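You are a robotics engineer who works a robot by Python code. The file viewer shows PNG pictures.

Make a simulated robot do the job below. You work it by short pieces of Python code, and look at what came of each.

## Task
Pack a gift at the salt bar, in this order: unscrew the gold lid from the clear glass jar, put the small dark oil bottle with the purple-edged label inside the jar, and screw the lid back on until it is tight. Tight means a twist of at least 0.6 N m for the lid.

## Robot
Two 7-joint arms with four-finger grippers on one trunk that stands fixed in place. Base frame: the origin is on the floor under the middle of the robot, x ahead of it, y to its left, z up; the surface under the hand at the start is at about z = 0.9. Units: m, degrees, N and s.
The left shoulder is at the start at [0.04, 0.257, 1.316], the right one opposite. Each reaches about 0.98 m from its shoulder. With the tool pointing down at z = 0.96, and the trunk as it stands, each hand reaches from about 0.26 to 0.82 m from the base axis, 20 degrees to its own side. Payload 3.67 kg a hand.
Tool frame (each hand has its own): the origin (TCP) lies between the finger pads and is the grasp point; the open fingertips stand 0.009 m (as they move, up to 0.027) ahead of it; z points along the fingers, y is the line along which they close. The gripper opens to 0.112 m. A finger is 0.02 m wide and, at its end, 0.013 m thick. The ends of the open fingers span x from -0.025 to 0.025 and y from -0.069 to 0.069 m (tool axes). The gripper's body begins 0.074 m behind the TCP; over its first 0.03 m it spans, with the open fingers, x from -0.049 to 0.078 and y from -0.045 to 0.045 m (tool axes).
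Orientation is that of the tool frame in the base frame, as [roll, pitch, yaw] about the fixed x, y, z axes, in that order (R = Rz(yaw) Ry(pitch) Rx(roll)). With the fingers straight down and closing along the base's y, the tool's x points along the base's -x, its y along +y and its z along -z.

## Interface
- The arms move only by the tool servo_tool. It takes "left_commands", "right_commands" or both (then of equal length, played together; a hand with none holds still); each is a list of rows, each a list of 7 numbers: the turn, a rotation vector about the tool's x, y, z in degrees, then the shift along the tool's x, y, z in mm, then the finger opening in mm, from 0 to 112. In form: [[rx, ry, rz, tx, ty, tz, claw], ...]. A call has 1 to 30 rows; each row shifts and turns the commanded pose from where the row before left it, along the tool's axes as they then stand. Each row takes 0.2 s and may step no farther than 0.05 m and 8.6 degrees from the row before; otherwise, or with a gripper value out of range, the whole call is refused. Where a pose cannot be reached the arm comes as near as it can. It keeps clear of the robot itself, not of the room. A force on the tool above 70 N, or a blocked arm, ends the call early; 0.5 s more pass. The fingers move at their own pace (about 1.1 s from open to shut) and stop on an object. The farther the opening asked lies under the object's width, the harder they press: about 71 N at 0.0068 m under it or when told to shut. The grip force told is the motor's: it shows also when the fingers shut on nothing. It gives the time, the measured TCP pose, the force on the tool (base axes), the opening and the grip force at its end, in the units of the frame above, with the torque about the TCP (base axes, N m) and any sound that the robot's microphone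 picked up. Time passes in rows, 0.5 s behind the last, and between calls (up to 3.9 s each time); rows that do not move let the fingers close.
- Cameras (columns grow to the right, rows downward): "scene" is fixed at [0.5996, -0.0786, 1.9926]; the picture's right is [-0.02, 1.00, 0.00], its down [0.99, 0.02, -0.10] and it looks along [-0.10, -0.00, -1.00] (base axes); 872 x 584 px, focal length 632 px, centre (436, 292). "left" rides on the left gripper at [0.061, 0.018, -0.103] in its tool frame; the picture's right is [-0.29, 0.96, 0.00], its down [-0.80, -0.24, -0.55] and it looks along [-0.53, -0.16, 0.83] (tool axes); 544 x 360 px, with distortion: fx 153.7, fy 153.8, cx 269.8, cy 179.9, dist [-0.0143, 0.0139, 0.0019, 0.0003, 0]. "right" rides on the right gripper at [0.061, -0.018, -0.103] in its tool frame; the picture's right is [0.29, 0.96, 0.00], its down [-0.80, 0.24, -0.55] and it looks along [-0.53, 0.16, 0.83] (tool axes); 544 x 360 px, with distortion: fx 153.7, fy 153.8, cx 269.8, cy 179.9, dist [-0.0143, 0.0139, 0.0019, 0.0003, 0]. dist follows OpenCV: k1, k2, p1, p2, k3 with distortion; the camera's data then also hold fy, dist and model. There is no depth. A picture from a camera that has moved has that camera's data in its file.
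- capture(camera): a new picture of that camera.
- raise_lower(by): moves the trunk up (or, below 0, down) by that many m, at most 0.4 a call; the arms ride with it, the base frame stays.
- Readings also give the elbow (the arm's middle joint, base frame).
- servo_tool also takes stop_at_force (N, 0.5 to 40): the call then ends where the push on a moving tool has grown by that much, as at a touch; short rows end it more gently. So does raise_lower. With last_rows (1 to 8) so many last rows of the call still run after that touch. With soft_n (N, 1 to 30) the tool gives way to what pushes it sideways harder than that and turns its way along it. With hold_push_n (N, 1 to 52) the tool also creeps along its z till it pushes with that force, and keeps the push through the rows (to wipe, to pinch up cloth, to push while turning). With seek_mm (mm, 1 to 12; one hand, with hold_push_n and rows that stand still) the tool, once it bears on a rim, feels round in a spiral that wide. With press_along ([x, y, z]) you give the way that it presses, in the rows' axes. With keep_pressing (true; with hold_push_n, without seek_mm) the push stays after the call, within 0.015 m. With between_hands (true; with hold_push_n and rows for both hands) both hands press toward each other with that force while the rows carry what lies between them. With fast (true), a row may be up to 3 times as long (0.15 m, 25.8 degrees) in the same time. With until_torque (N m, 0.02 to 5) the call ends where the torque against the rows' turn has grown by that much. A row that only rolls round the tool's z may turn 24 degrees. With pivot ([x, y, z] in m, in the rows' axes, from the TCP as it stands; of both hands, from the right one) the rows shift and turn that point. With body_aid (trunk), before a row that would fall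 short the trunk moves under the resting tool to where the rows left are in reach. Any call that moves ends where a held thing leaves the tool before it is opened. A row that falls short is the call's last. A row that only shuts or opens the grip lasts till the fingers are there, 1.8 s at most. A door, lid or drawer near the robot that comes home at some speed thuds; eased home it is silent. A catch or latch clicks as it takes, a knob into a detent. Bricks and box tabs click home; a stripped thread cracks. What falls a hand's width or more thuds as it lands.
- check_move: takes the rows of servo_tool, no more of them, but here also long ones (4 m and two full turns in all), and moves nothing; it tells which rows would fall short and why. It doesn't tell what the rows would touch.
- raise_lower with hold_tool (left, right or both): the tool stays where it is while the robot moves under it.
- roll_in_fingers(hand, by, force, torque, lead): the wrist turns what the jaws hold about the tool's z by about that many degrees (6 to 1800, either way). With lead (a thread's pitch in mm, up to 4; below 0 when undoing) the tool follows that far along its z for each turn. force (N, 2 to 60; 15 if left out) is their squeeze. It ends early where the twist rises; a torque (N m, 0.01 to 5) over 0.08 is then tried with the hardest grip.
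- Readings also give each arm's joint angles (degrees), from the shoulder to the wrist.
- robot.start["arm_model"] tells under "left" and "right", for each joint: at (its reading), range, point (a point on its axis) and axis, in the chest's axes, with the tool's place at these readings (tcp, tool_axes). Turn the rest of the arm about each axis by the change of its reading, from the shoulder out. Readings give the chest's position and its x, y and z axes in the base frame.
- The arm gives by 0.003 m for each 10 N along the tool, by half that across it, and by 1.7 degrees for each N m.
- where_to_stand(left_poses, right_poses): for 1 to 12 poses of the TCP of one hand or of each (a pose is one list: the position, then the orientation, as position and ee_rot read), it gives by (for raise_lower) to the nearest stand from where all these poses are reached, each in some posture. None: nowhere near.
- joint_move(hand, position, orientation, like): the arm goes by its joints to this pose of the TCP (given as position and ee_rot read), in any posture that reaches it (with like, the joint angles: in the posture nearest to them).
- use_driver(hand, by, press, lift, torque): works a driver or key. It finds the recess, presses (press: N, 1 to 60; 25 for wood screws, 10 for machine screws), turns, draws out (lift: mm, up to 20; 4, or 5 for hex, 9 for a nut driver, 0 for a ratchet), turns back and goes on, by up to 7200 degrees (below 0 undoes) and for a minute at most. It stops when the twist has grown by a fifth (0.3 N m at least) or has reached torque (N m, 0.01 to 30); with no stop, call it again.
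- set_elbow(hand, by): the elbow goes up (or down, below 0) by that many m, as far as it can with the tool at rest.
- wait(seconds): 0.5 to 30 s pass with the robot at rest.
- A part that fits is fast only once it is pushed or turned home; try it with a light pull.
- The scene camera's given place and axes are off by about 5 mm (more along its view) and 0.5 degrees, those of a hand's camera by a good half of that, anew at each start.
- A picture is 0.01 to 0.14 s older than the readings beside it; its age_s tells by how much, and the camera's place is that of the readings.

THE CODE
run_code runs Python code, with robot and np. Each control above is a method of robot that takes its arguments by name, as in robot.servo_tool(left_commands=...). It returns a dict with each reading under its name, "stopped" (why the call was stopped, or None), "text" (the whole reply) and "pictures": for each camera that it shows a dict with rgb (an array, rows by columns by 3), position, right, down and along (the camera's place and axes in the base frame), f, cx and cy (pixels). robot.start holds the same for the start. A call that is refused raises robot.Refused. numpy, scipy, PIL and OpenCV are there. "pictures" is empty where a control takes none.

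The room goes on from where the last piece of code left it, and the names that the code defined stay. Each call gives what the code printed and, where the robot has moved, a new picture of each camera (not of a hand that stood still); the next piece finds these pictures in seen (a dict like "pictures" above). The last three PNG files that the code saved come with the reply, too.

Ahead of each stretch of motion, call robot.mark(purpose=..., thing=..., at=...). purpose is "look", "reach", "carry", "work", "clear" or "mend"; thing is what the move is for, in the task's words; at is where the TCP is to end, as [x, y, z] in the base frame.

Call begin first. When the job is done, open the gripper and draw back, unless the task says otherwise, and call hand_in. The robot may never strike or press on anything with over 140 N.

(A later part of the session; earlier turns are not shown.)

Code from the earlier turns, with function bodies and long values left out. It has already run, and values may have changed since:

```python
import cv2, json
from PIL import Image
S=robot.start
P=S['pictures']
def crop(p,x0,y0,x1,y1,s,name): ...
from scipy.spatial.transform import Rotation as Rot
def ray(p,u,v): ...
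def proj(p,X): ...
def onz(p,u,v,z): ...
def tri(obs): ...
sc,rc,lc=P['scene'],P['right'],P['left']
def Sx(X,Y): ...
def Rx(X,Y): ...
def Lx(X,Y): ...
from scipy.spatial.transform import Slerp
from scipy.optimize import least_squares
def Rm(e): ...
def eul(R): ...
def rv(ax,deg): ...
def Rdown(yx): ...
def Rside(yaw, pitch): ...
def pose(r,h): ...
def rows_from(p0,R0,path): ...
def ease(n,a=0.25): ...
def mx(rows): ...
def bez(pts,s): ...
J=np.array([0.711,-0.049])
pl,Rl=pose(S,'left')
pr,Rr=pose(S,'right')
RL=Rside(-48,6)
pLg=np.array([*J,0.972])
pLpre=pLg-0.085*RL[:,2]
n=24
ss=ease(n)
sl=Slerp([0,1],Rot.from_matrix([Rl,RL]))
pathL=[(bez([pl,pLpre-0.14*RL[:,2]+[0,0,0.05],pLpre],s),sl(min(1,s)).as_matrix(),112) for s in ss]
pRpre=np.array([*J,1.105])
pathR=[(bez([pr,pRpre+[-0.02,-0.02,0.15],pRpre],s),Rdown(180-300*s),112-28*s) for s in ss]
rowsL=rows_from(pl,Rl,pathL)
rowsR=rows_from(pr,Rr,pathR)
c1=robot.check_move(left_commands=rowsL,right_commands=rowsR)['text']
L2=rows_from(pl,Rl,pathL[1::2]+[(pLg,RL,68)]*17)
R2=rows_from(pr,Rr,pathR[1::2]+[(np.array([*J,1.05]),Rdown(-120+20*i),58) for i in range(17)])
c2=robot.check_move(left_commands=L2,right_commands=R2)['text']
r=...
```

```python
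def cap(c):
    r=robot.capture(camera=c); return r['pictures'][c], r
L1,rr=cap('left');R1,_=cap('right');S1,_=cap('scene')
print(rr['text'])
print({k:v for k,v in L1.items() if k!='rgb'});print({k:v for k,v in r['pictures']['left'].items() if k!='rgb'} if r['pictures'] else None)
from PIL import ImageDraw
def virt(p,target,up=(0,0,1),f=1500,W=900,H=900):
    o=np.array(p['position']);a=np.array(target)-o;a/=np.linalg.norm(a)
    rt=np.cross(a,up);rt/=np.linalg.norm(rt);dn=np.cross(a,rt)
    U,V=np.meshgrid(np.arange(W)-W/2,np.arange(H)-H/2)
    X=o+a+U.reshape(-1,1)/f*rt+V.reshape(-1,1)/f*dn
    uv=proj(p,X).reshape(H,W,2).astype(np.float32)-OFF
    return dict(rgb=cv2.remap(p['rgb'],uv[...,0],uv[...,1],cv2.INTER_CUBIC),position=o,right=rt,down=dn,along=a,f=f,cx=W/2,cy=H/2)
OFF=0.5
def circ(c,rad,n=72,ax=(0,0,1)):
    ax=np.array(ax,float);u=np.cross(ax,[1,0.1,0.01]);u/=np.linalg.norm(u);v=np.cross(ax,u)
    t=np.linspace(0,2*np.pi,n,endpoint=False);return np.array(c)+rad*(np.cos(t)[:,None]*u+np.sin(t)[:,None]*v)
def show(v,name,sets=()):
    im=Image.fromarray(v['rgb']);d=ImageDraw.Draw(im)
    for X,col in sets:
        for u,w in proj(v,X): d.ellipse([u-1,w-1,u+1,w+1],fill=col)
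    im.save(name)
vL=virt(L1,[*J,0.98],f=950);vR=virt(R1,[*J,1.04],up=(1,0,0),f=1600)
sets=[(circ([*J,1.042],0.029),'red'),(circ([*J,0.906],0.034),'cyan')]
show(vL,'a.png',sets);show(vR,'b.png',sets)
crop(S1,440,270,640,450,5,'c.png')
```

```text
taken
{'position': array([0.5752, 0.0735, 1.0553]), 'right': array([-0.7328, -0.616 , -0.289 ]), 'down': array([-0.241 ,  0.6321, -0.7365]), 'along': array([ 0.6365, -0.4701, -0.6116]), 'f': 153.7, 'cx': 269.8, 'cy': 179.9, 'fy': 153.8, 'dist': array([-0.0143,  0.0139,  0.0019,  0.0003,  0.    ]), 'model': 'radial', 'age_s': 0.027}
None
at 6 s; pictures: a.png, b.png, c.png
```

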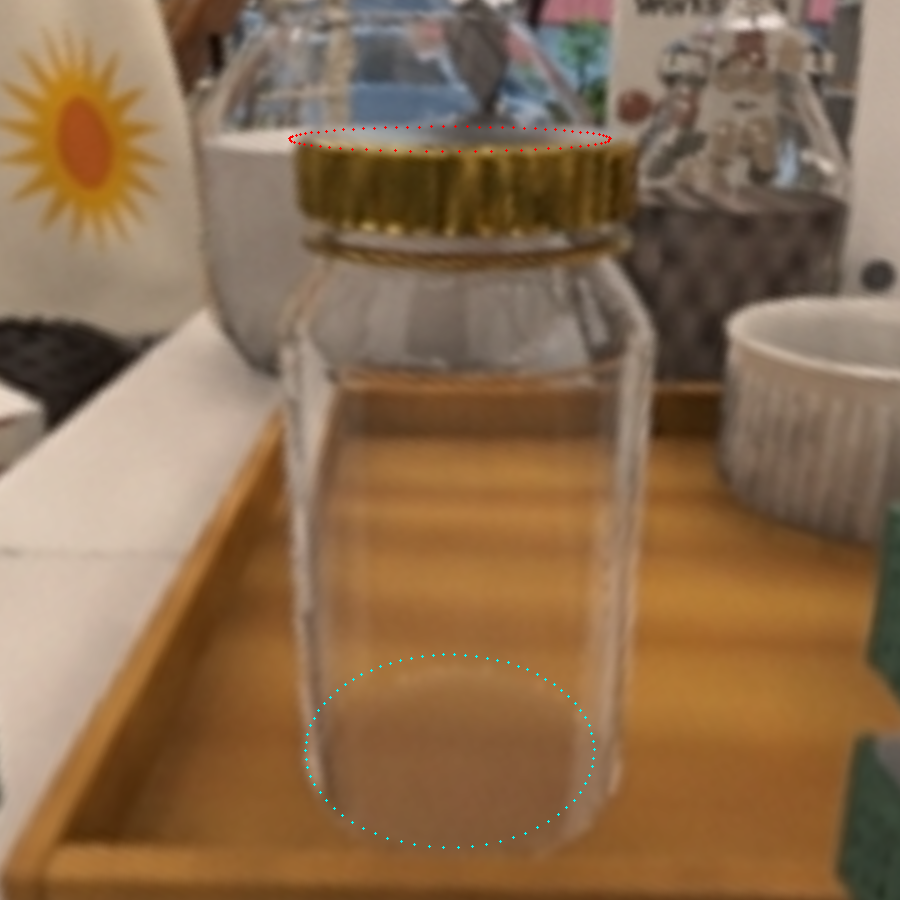

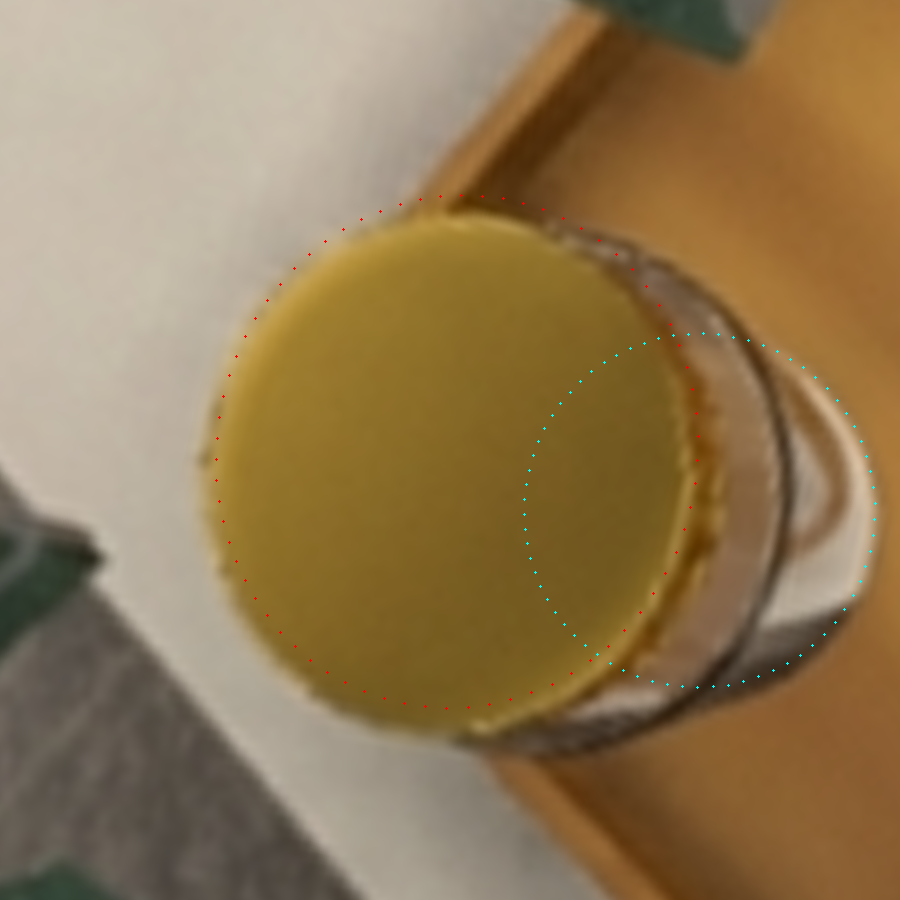

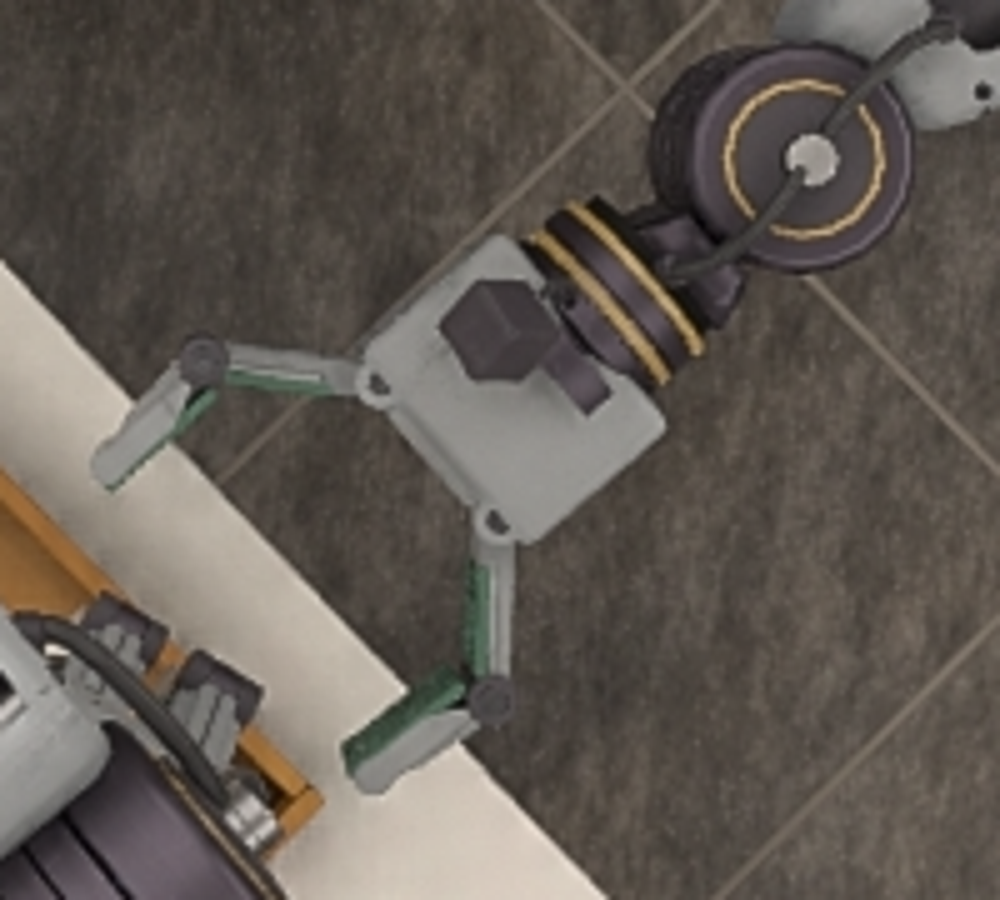

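```python
def toolcam(p,pos,R):
    q=dict(p);q['position']=R.T@(p['position']-pos)
    for k in('right','down','along'): q[k]=R.T@p[k]
    return q
TL=toolcam(lc,pl,Rl);TR=toolcam(rc,pr,Rr)
for T in (TL,TR): print({k:T[k] for k in('position','right','down','along')})
tips=np.array([[x,y,0.009] for y in(-.056,.056) for x in(.025,.005,-.005,-.025)])
def over(p,x0,y0,x1,y1,s,name,sets):
    im=Image.fromarray(p['rgb'][y0:y1,x0:x1]).resize(((x1-x0)*s,(y1-y0)*s),Image.BICUBIC);d=ImageDraw.Draw(im)
    for X,col in sets:
        for u,w in proj(p,X):
            u=(u-x0)*s;w=(w-y0)*s;d.ellipse([u-2,w-2,u+2,w+2],fill=col)
    im.save(name)
over(TR,90,100,430,290,5,'a.png',[(tips,'red')])
TL1=dict(TL);TL1['rgb']=L1['rgb']
over(TL1,110,100,450,290,5,'b.png',[(tips,'red')])
```

```text
{'position': array([ 0.0615,  0.0195, -0.105 ]), 'right': array([-0.2903,  0.957 ,  0.0018]), 'down': array([-0.7966, -0.2406, -0.5546]), 'along': array([-0.5302, -0.1623,  0.8322])}
{'position': array([ 0.0605, -0.0188, -0.1031]), 'right': array([0.285 , 0.9586, 0.001 ]), 'down': array([-0.798 ,  0.2379, -0.5537]), 'along': array([-0.5309,  0.157 ,  0.8327])}
at 6 s; pictures: a.png, b.png
```

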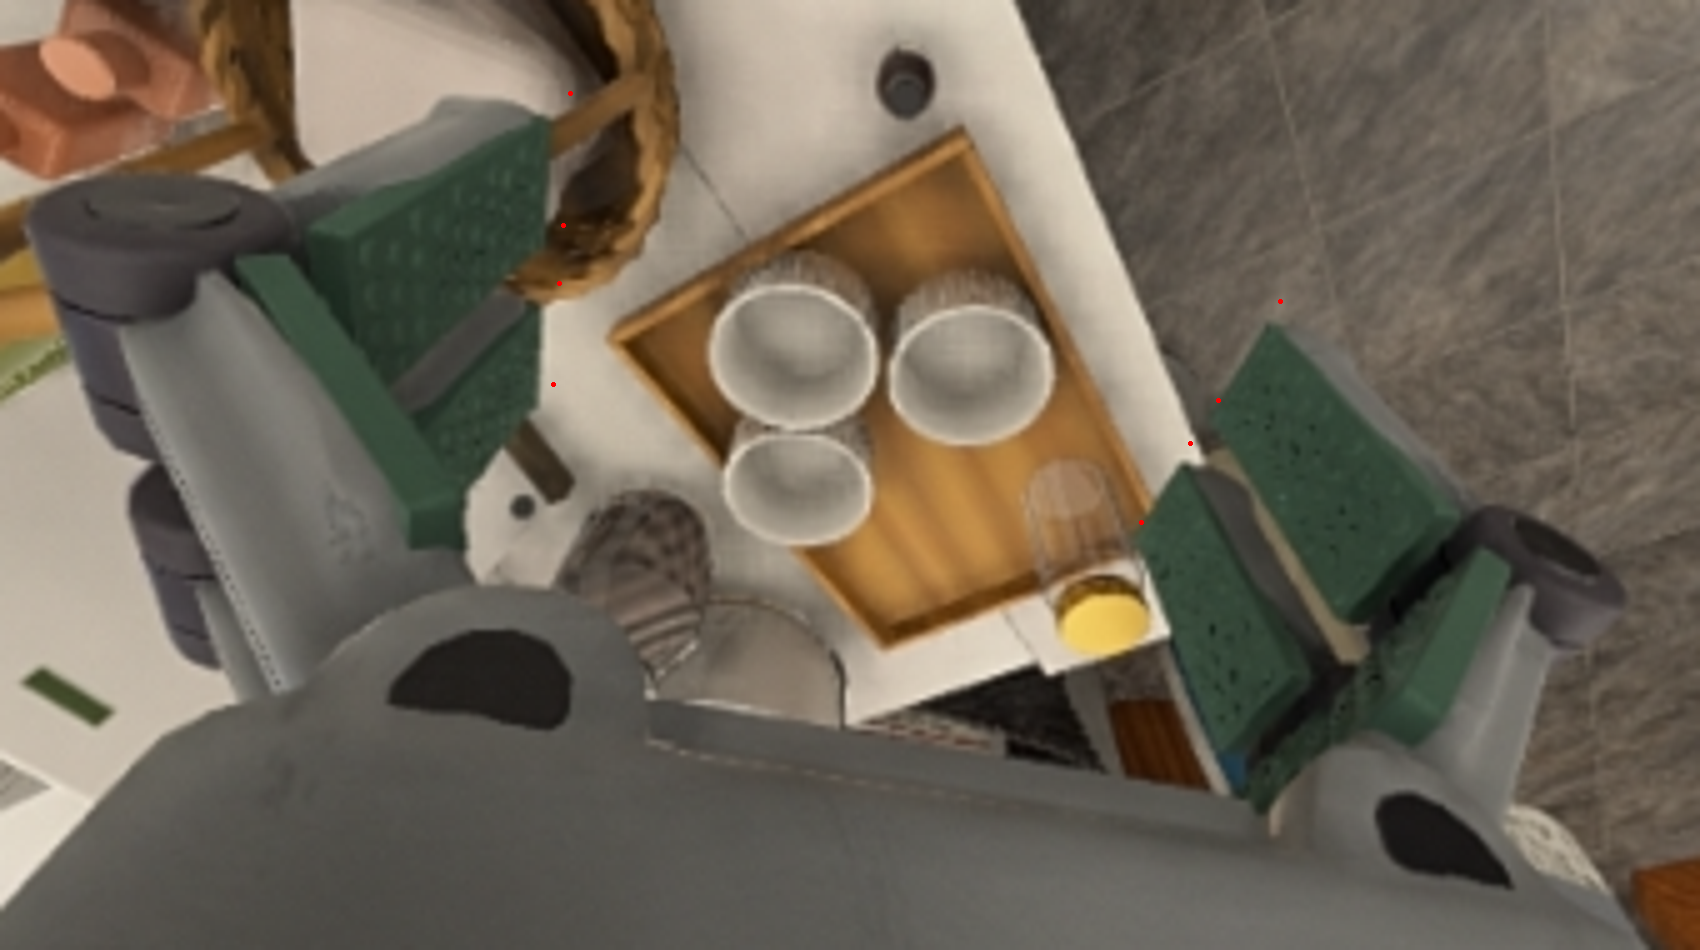

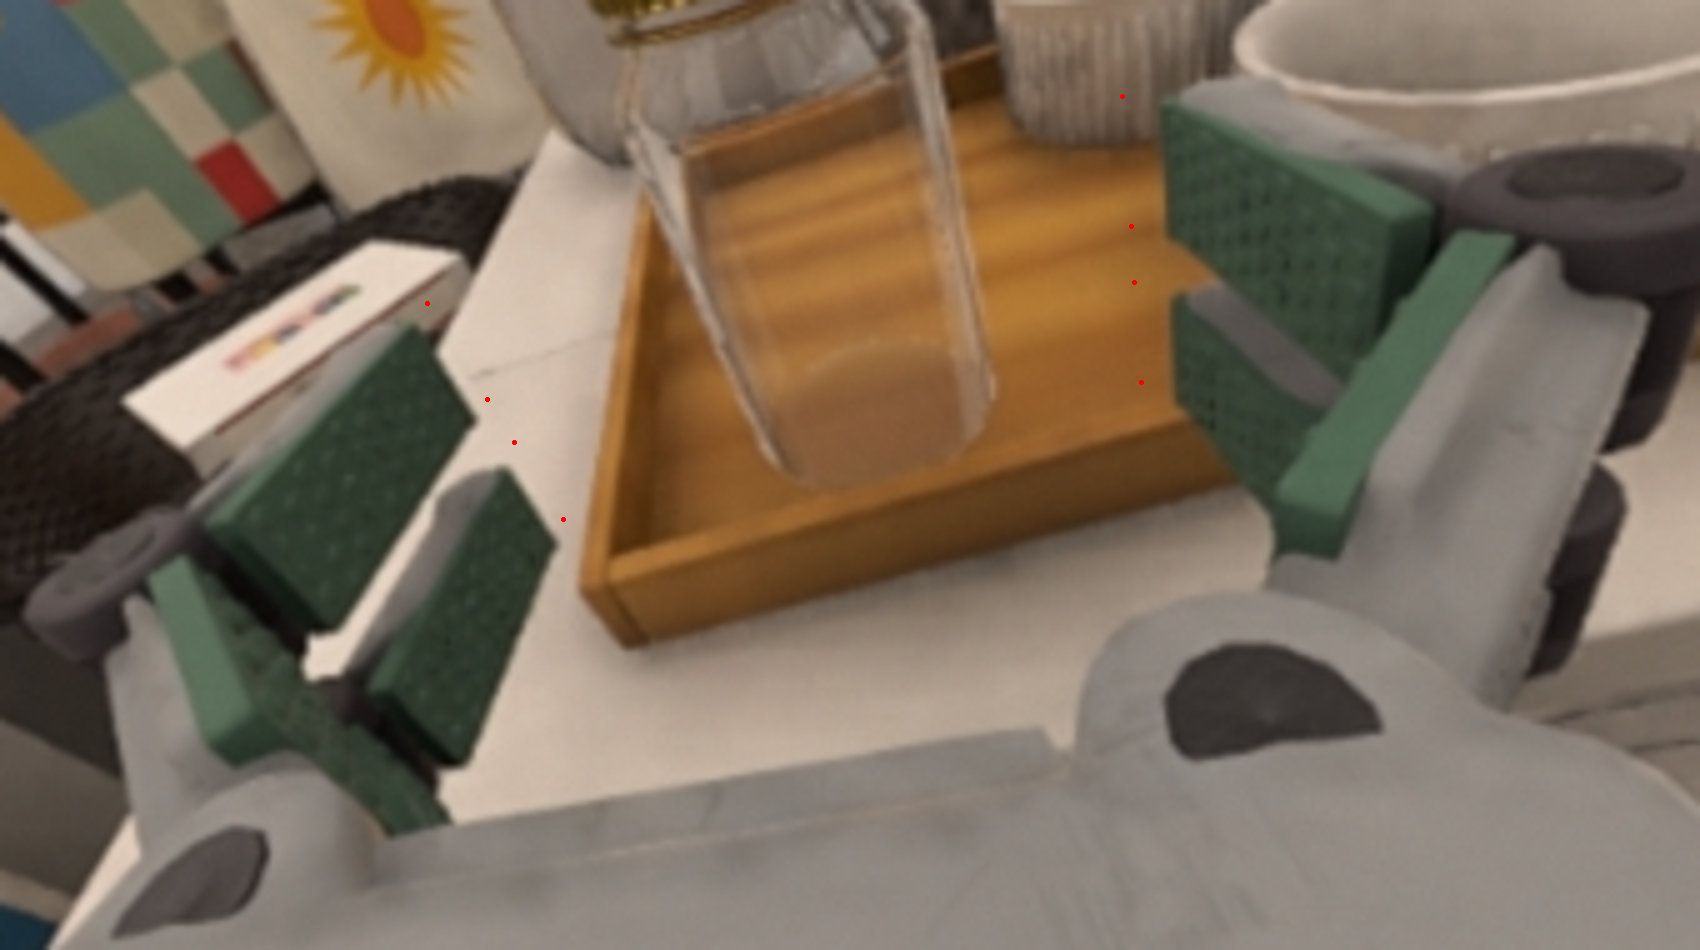

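```python
def back(v,p,X,Y):
    o,d=ray(v,X,Y);return proj(p,o+d)[0]
fR=[((0,-1,0),549,120),((1,-1,0),545,250),((2,-1,0),542,307),((3,-1,0),538,408),((0,1,0),1272,321),((1,1,0),1210,420),((2,1,0),1184,464),((3,1,0),1138,540),((0,-1,1),345,232),((0,1,1),1438,517),((1,1,1),1348,620),((2,1,1),1303,675),((3,1,1),1230,755)]
fL=[((0,1,0),1162,104),((1,1,0),1168,240),((2,1,0),1171,298),((3,1,0),1175,402),((0,-1,0),414,324),((1,-1,0),477,420),((2,-1,0),507,466),((3,-1,0),557,544),((0,1,1),1392,217),((0,-1,1),230,525),((1,-1,1),328,632),((2,-1,1),385,688),((3,-1,1),462,765)]
def corr(p,c):
    q=dict(p);B=np.c_[p['right'],p['down'],p['along']]
    q['position']=p['position']+B@c[:3];B2=B@Rot.from_rotvec(c[3:]).as_matrix()
    q['right'],q['down'],q['along']=B2.T;return q
lidR=[back(vR,R1,*a) for a in [(460,212),(350,240),(262,310),(207,440),(222,570),(300,682),(430,735),(550,705),(640,622),(692,490),(672,350),(590,255)]]
lidL=[back(vL,L1,*a) for a in [(294,142),(640,141)]]
lidLc=back(vL,L1,467,140)
W=[[('s',*Sx(399,76)),('r',*Rx(584,188)),('l',*Lx(72,88))],
   [('s',*Sx(56,408)),('r',*Rx(80,473))],
   [('s',*Sx(511,888)),('r',*Rx(470,912)),('l',*Lx(596,696)),('r',R1,132.5,94)],
   [('s',*Sx(853,540)),('l',*Lx(828,380)),('l',L1,110+581/5,100+590/5)],
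   [('s',sc,324.5,258.5),('r',*Rx(497,132))],
   [('s',sc,400+458/9,370+521/9),('r',*Rx(776,873)),('l',*Lx(624,599)),('l',L1,*lidLc)]]
W0=np.array([tri([o[1:] for o in w])[0] for w in W])
def unpack(x): return dict(l=x[0:6],r=x[6:12],s=x[12:18]),x[18:24],x[24],x[25:].reshape(-1,3)
def res(x):
    C,g,rad,X=unpack(x);e=[]
    for k,(a,b) in dict(l=(.0018,.25),r=(.0018,.25),s=(.005,.4)).items():
        e+=list(C[k][:3]/a)+list(np.degrees(C[k][3:])/b)
    xs=[g[0],g[1],-g[1],-g[0]]
    e+=[(g[0]-.025)/.0004,(g[1]-.005)/.0004,(g[2]-.056)/.001,(g[3]-.008)/.002]
    for T,k,F,x0 in((TR,'r',fR,90),(TL,'l',fL,110)):
        q=corr(T,C[k])
        for (i,s,b),u,v in F:
            e+=list((proj(q,[xs[i],s*g[2+2*b],g[3+2*b]])[0]-[x0+u/5,100+v/5])/(0.5+0.5*b))
    for w,Xi in zip(W,X):
        for k,p,u,v in w: e+=list((proj(corr(p,C[k]),Xi)[0]-[u,v])/0.6)
    c=X[-1]
    for u,v in lidR: e.append((np.linalg.norm(onz(corr(R1,C['r']),u,v,c[2])-c)-rad)/.0005)
    for u,v in lidL:
        o,d=ray(corr(L1,C['l']),u,v);d2=d[:2]/np.linalg.norm(d[:2]);w=c[:2]-o[:2]
        e.append((abs(d2[0]*w[1]-d2[1]*w[0])-rad)/.0007)
    return np.array(e)
x0=np.r_[np.zeros(18),.025,.005,.056,.008,.056,-.03,.029,W0.ravel()]
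sol=least_squares(res,x0,x_scale=1e-3);C,g,rad,X=unpack(sol.x)
print(np.sqrt((sol.fun**2).mean()),C,g,rad,X,sep='\n')
print(corr(TL,C['l'])['position'],corr(TR,C['r'])['position'])
vLc=virt(corr(L1,C['l']),[*X[-1,:2],0.98],f=950)
c=X[-1]
show(vLc,'a.png',[(circ(c,rad),'red'),(circ(c-[0,0,.013],rad),'red'),(circ([c[0],c[1],1.005],.035),'lime'),(circ([c[0],c[1],0.906],0.035),'cyan')])
```

```text
0.7428168280795462
{'l': array([-0.0015, -0.0008,  0.0053,  0.004 , -0.0008,  0.001 ]), 'r': array([ 0.0016, -0.0014, -0.0012, -0.0024,  0.0018,  0.0031]), 's': array([ 0.0028, -0.0011, -0.0052,  0.0005,  0.0028,  0.0023])}
[ 0.0244  0.005   0.0557  0.0044  0.0577 -0.039 ]
0.02977331727403882
[[ 0.4672 -0.2177  0.9266]
 [ 0.6583 -0.403   0.9273]
 [ 0.9114 -0.1422  0.9283]
 [ 0.7221  0.0453  0.9244]
 [ 0.4459 -0.2604  0.9691]
 [ 0.7068 -0.0481  1.0405]]
[ 0.0598  0.0174 -0.1002] [ 0.0627 -0.0179 -0.1033]
at 6 s; pictures: a.png
```

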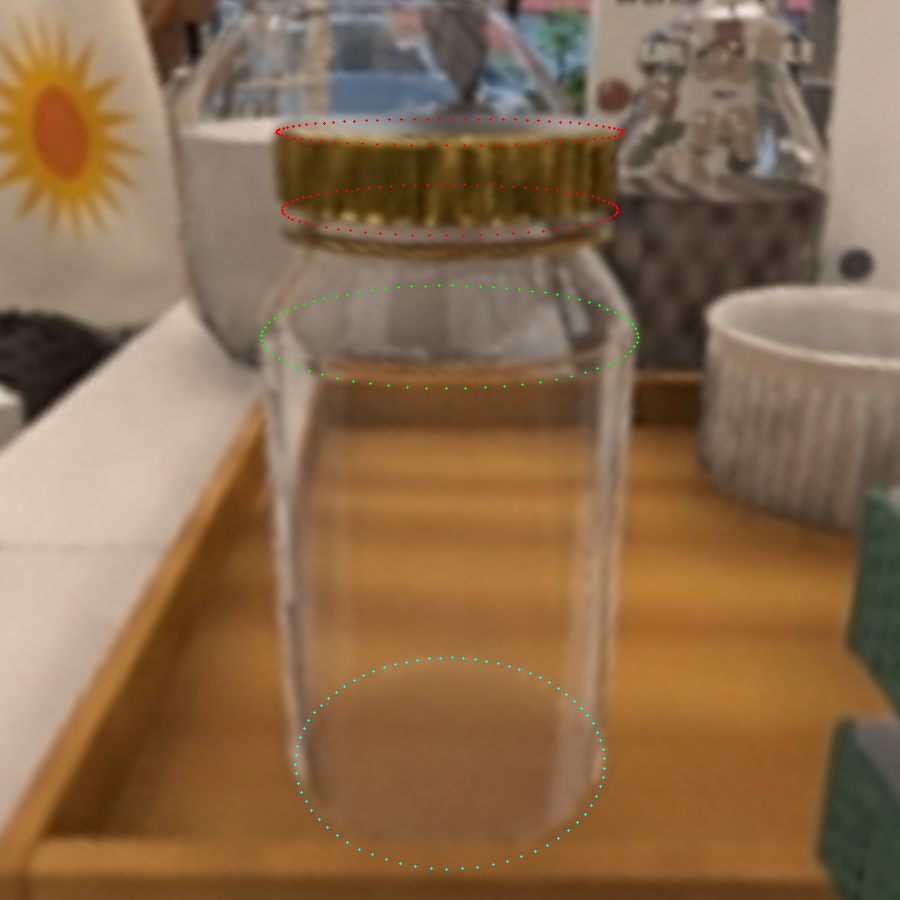

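```python
def pose_from(p,h):
    T=TL if h=='left' else TR
    R=np.c_[p['right'],p['down'],p['along']]@np.c_[T['right'],T['down'],T['along']].T
    R=Rot.from_matrix(R).as_matrix()
    return p['position']-R@T['position'],R
def now(h): return pose_from(cap(h)[0],h)
def ccap(h): return corr(cap(h)[0],C[h[0]])
def dpose(a,b): return (a[0]-b[0])*1000,np.degrees(Rot.from_matrix(a[1]@b[1].T).as_rotvec())
print(dpose(now('left'),(pLpre,RL)),dpose(now('right'),(pRpre,Rdown(-120))))
print(dpose(pose(r,'left'),(pLpre,RL)),dpose(pose(r,'right'),(pRpre,Rdown(-120))))
def integ(p,R,rows,mode):
    for a in rows:
        dR=Rot.from_rotvec(np.radians(a[:3])).as_matrix()
        p=p+(R if mode==0 else R@dR)@np.array(a[3:6])/1000;R=R@dR
    return p,R
print(dpose(integ(pl,Rl,rowsL,1),(pLpre,RL)),dpose(integ(pr,Rr,rowsR,1),(pRpre,Rdown(-120))))
```

```text
(array([ 0.6867, -0.6815,  2.572 ]), array([-0.1466, -0.1362, -0.2955])) (array([-2.8427, -1.3878,  2.4138]), array([ 0.1065,  0.1676, -0.0125]))
(array([-1.1355, -0.7213,  2.4151]), array([-0.0885, -0.2018, -0.1048])) (array([-1.1,  0.2,  3.5]), array([ 0.1003,  0.173 , -0.2   ]))
(array([-3.8499,  0.212 , -3.5478]), array([-0.,  0.,  0.])) (array([ 45.3824, -75.0814,  -0.0033]), array([-0.,  0., -0.]))
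at 6 s; pictures: none, as the robot has not moved
```

```python
J=np.array([0.7072,-0.0479])
cmd={'left':(pLpre+[-.0002,-.0005,.002],RL),'right':(pRpre+[-.0015,-.0005,.0025],Rdown(-120))}
log=[]
def go(left=None,right=None,quiet=False,**kw):
    a={}
    if left: a['left_commands']=rows_from(*cmd['left'],left)
    if right: a['right_commands']=rows_from(*cmd['right'],right)
    r=robot.servo_tool(**a,**kw)
    if left: cmd['left']=left[-1][:2]
    if right: cmd['right']=right[-1][:2]
    log.append((r,dict(cmd)))
    if not quiet:
        print('stopped:',r['stopped']);print(r['text'])
        for h in cmd: print(h,'read-cmd',*dpose(pose(r,h),cmd[h]))
    return r
def mark(p,t,at): robot.mark(purpose=p,thing=t,at=[round(float(a),4) for a in at])
pLg=np.array([*J,0.972]);pRg=np.array([*J,1.054])
ss=ease(7,0.35)
pa=[(cmd['left'][0]+(pLg-cmd['left'][0])*s,RL,112-22*s) for s in ss]+[(pLg,RL,w) for w in (80,72,66,58,58)]
pb=[(bez([cmd['right'][0],pRg+[0,0,.02],pRg],s),Rdown(-120),84-8*s) for s in ease(12,0.4)]
mark('reach','clear glass jar and its gold lid',pLg)
r=go(pa,pb)
L2=ccap('left');R2=ccap('right')
for h in cmd: print(h,*dpose(now(h),cmd[h]))
c=np.array([*J,1.041])
sets=[(circ(c,.0297),'red')]
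vL=virt(L2,[*J,1.03],f=700);vR=virt(R2,c,up=(1,0,0),f=1000)
show(vL,'a.png',sets);show(vR,'b.png',sets)
```

```text
stopped: None
time_s: 9.1
left_position: [0.7078, -0.048, 0.9734]
left_ee_rot: [178.9, -84.1, -47.2]
left_contact_force: [-0.5, 0.2, -1.0]
left_torque: [0.04, 0.01, 0.01]
left_width: 0.0683
left_grasp_force: 66.8
left_joint angles: [37.8, 24.2, -59.5, 79.2, -42.1, 3.9, -94.2]
left_elbow: [0.2568, 0.3749, 1.0628]
right_position: [0.7074, -0.0484, 1.053]
right_ee_rot: [179.8, -0.2, -120.1]
right_contact_force: [0.0, 0.7, 0.0]
right_torque: [-0.01, 0.0, -0.03]
right_width: 0.0753
right_grasp_force: 0.1
right_joint angles: [97.2, 10.4, -110.5, 55.7, -73.1, 78.5, 162.5]
right_elbow: [0.3901, -0.2904, 1.3514]
left joints allow a turn about the tool's z of: [100.0, -360.0]
right joints allow a turn about the tool's z of: [10.0, -330.0]
trunk travel left (down, up): [-0.436, 0.077]
chest position: [0.0083, 0.0008, 1.3159]
chest axes: [[1.0, 0.0, -0.0056], [0.0, 1.0, -0.0003], [0.0056, 0.0003, 1.0]]
left read-cmd [ 0.6 -0.1  1.4] [-0.1507  0.0168 -0.2941]
right read-cmd [ 0.2 -0.5 -1. ] [-0.073   0.2733 -0.1003]
left [ 1.8051 -0.6828  1.3982] [-0.2465  0.1964 -0.2936]
right [-0.6641 -1.3759 -1.9479] [-0.1096  0.2887 -0.0099]
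at 9 s; pictures: scene, right, left, a.png, b.png
```

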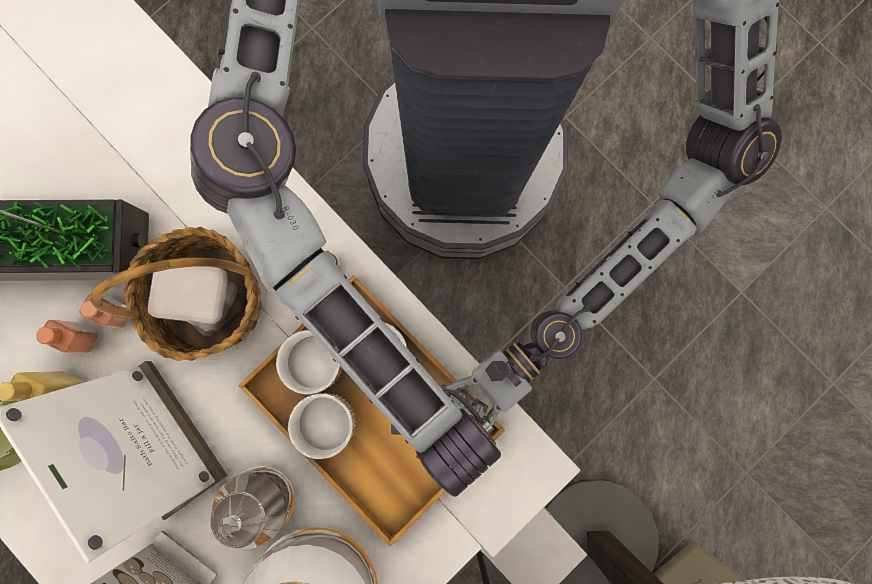

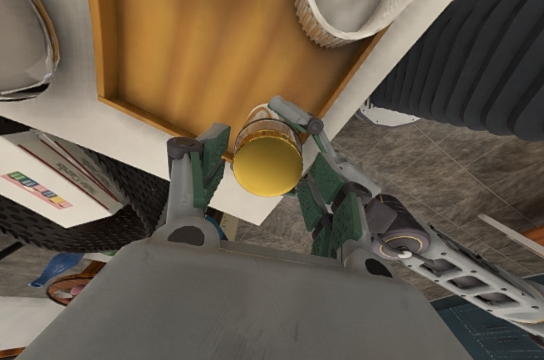

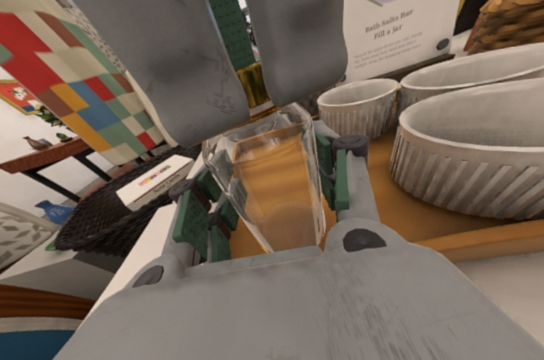

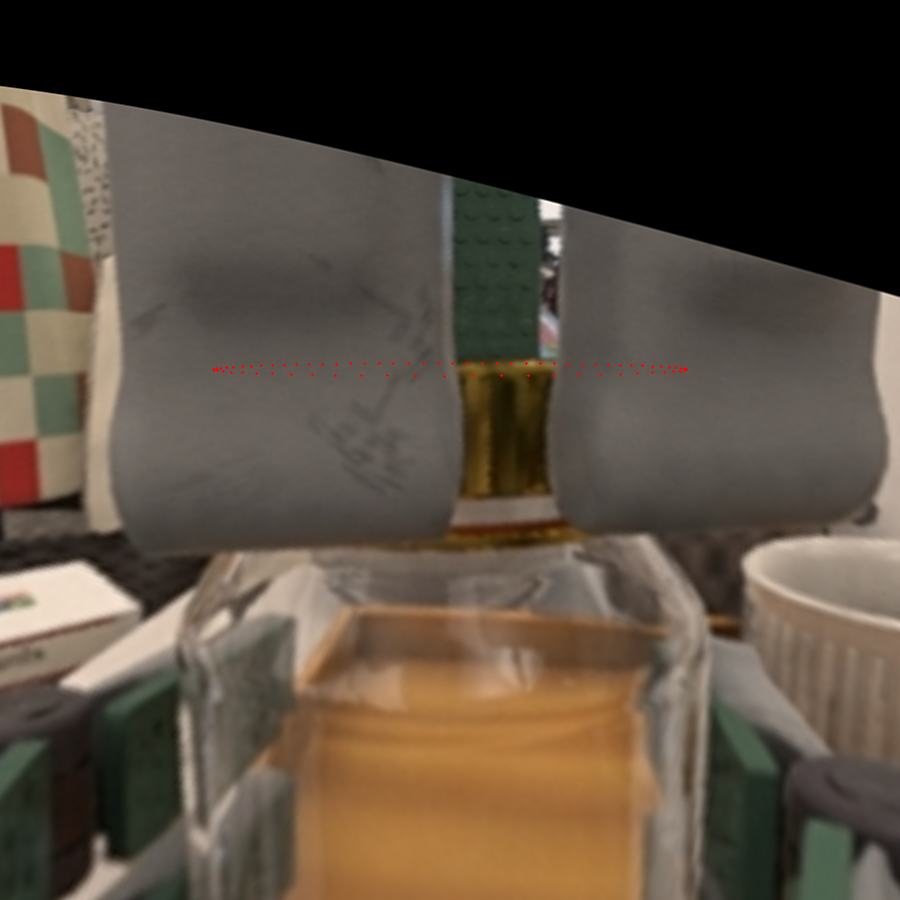

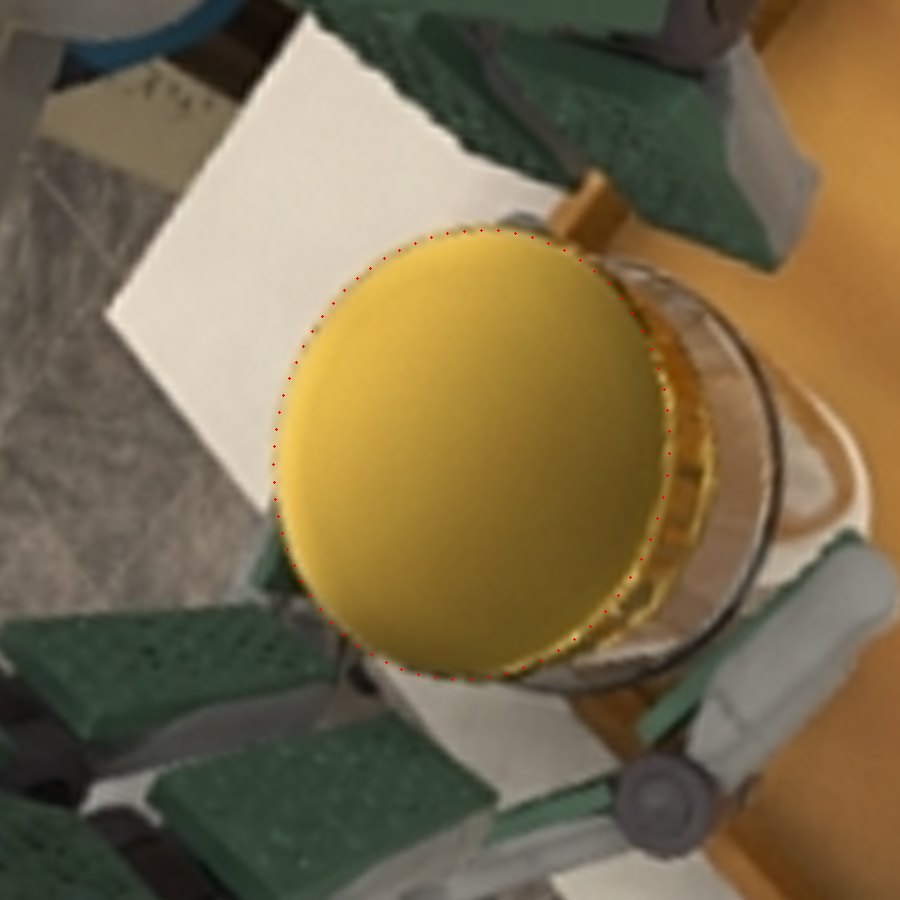

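```python
def fitcirc(v,pts,c0,rad,n=(0,0,1),fixz=False):
    n=np.array(n,float)
    def f(x):
        c=x[:3] if not fixz else np.r_[x[:2],c0[2]];rr=rad if not fixz else x[2]
        e=[]
        for u,w in pts:
            o,d=ray(v,u,w);X=o+d*((c-o)@n)/(d@n);e.append(np.linalg.norm(X-c)-rr)
        return np.array(e)*1000
    s=least_squares(f,c0 if not fixz else np.r_[c0[:2],rad],x_scale=1e-3);return s.x,s.fun.std()
pts=[(490,226),(400,252),(325,315),(282,420),(283,530),(335,625),(420,675),(500,676),(590,630),(650,540),(672,430),(650,325),(590,260)]
pn,Rn=now('right')
for fz in(False,True):
    x,e=fitcirc(vR,pts,c,.0297,fixz=fz);print(x,e,(x-pn)[:2]*1000)
Rd=Rdown(-120)
print(proj(vL,[np.array([*J,1.035])+Rd@[x,.046,0] for x in(-.025,-.005,0,.001,.005,.025)]), L2['position'])
```

```text
[ 0.7073 -0.0486  1.0414] 0.2810572517313464 [0.7344 0.6666]
[ 0.7073 -0.0484  0.0298] 0.28201447741821223 [0.7892 0.8832]
[[167.2417 481.6292]
 [475.155  473.6875]
 [546.4286 471.8493]
 [560.4305 471.4881]
 [615.6201 470.0647]
 [873.2906 463.4188]] [0.6341 0.0099 1.0434]
at 9 s; pictures: none, as the robot has not moved
```

```python
pRg=np.array([*J,1.0555])
mark('work','gold lid (unscrew)',pRg+[0,0,.003])
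r=go(right=[(pRg,Rdown(-120),w) for w in (64,56,48,48)])
f=np.array(r['right_contact_force'])
if np.linalg.norm(f)<12 and 0.054<r['right_width']<0.062:
    path=[(pRg+[0,0,.0028*s],Rdown(-120+324*s),48) for s in ease(24,0.2)]
    print(mx(rows_from(*cmd['right'],path)))
    try:
        r=go(right=path)
    except robot.Refused as e:
        print('refused',e); r=go(right=path,fast=True)
L3=ccap('left');R3=ccap('right')
vL=virt(L3,[*J,1.03],f=700);vR=virt(R3,c,up=(1,0,0),f=1000)
show(vL,'a.png',sets);show(vR,'b.png',sets)
```

```text
stopped: None
time_s: 10.4
left_position: [0.7078, -0.048, 0.9734]
left_ee_rot: [178.6, -84.0, -46.7]
left_contact_force: [-0.4, 0.2, 0.4]
left_mean force: [-0.13, 0.08, -0.25]
left_torque: [-0.03, 0.01, -0.02]
left_width: 0.0683
left_grasp_force: 67.1
left_joint angles: [37.8, 24.2, -59.5, 79.2, -42.1, 3.9, -94.2]
left_elbow: [0.2537, 0.3741, 1.0646]
right_position: [0.7086, -0.0491, 1.0525]
right_ee_rot: [-179.9, -0.1, -120.3]
right_contact_force: [0.4, 0.3, -0.1]
right_mean force: [0.01, 0.02, -0.04]
right_torque: [-0.02, 0.0, -0.01]
right_width: 0.0576
right_grasp_force: 64.3
right_joint angles: [97.5, 10.6, -110.6, 56.2, -73.3, 78.2, 162.8]
right_elbow: [0.3887, -0.2925, 1.3502]
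right joints allow a turn about the tool's z of: [10.0, -330.0]
trunk travel left (down, up): [-0.436, 0.077]
chest position: [0.0084, 0.0008, 1.3159]
chest axes: [[1.0, 0.0, -0.0057], [0.0, 1.0, -0.0003], [0.0057, 0.0003, 1.0]]
left read-cmd [ 0.6 -0.1  1.4] [-0.0991  0.1076 -0.0923]
right read-cmd [ 1.4 -1.2 -3. ] [-0.1367 -0.0362 -0.2999]
(24, np.float64(15.8), np.float64(0.1))
stopped: None
time_s: 15.5
left_position: [0.7077, -0.0478, 0.9734]
left_ee_rot: [179.3, -84.1, -47.5]
left_contact_force: [-0.1, 0.3, -0.2]
left_torque: [-0.05, -0.05, 0.01]
left_width: 0.0683
left_grasp_force: 67.1
left_joint angles: [38.1, 24.5, -59.8, 79.5, -42.0, 3.7, -94.0]
left_elbow: [0.2586, 0.3767, 1.0631]
right_position: [0.7076, -0.0485, 1.0571]
right_ee_rot: [-179.8, -0.1, -156.2]
right_contact_force: [-1.2, -0.7, 0.9]
right_torque: [-0.03, -0.06, -0.03]
right_width: 0.0576
right_grasp_force: 64.5
right_joint angles: [91.5, 12.0, -98.2, 55.9, -84.7, 84.3, -160.3]
right_elbow: [0.3866, -0.2982, 1.3189]
right joints allow a turn about the tool's z of: [330.0, -10.0]
trunk travel left (down, up): [-0.436, 0.077]
chest position: [0.0068, -0.0005, 1.3135]
chest axes: [[1.0, 0.0, -0.0055], [0.0, 1.0, -0.0002], [0.0055, 0.0002, 1.0]]
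left read-cmd [0.5 0.1 1.4] [-0.1228 -0.0135 -0.1962]
right read-cmd [ 0.4 -0.6 -1.2] [-0.2234  0.0104 -0.1998]
at 16 s; pictures: scene, right, a.png, b.png
```

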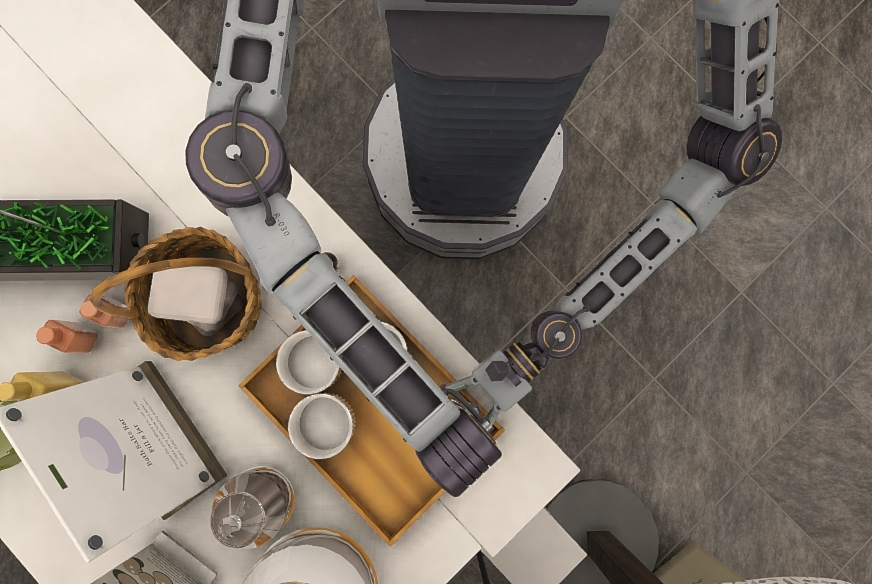

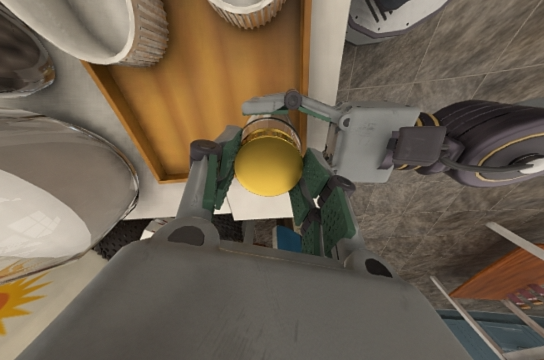

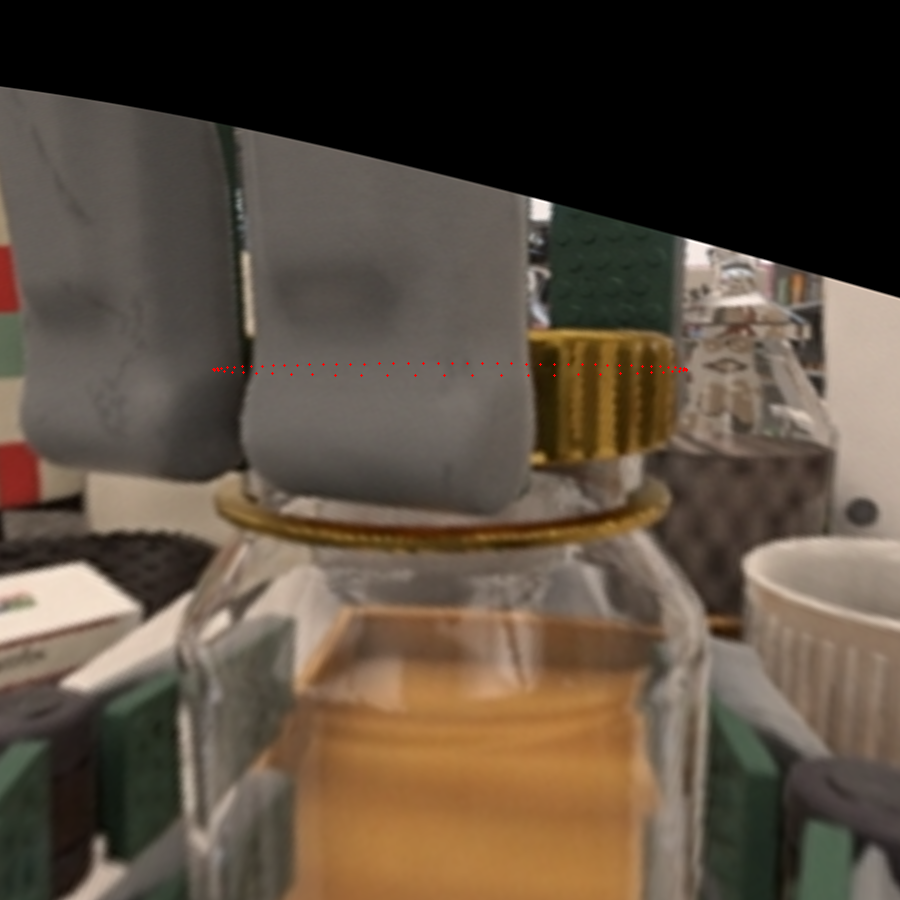

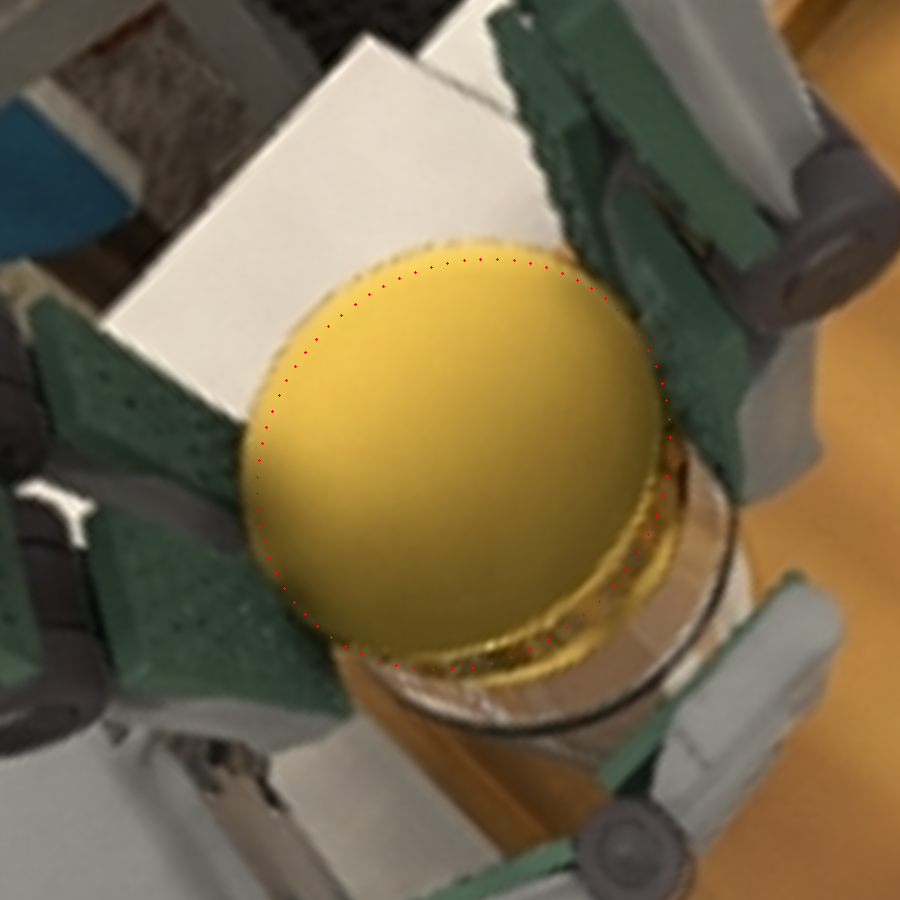

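```python
pOff=cmd['right'][0].copy();ROff=cmd['right'][1]
mark('carry','gold lid (lift off the jar)',pOff+[0,0,.02])
r=go(right=[(pOff+[0,0,z],ROff,48) for z in (.002,.005,.010,.015,.020)],stop_at_force=6)
L4=ccap('left');R4=ccap('right')
vL=virt(L4,[*J,1.03],f=700);vR=virt(R4,c,up=(1,0,0),f=1000)
show(vL,'a.png',sets);show(vR,'b.png',sets)
```

```text
stopped: None
time_s: 17.0
left_position: [0.7078, -0.0481, 0.9734]
left_ee_rot: [179.1, -84.1, -47.2]
left_contact_force: [0.4, 0.3, 0.6]
left_torque: [0.01, 0.0, -0.01]
left_width: 0.0683
left_grasp_force: 67.1
left_joint angles: [38.1, 24.5, -59.9, 79.5, -42.0, 3.6, -94.0]
left_elbow: [0.2621, 0.3796, 1.066]
right_position: [0.7078, -0.0488, 1.0766]
right_ee_rot: [-179.9, -0.1, -156.3]
right_contact_force: [-0.2, -1.1, -0.2]
right_torque: [-0.04, 0.01, 0.0]
right_width: 0.0576
right_grasp_force: 64.0
right_joint angles: [93.0, 12.3, -97.5, 56.4, -84.1, 85.8, -160.0]
right_elbow: [0.3898, -0.3009, 1.3286]
right joints allow a turn about the tool's z of: [330.0, -10.0]
trunk travel left (down, up): [-0.436, 0.077]
chest position: [0.007, -0.0005, 1.3135]
chest axes: [[1.0, 0.0, -0.0056], [0.0, 1.0, -0.0002], [0.0056, 0.0002, 1.0]]
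left read-cmd [ 0.6 -0.2  1.4] [-0.1368  0.0015 -0.0952]
right read-cmd [ 0.6 -0.9 -1.7] [-0.1319  0.051  -0.2999]
at 17 s; pictures: scene, right, a.png, b.png
```

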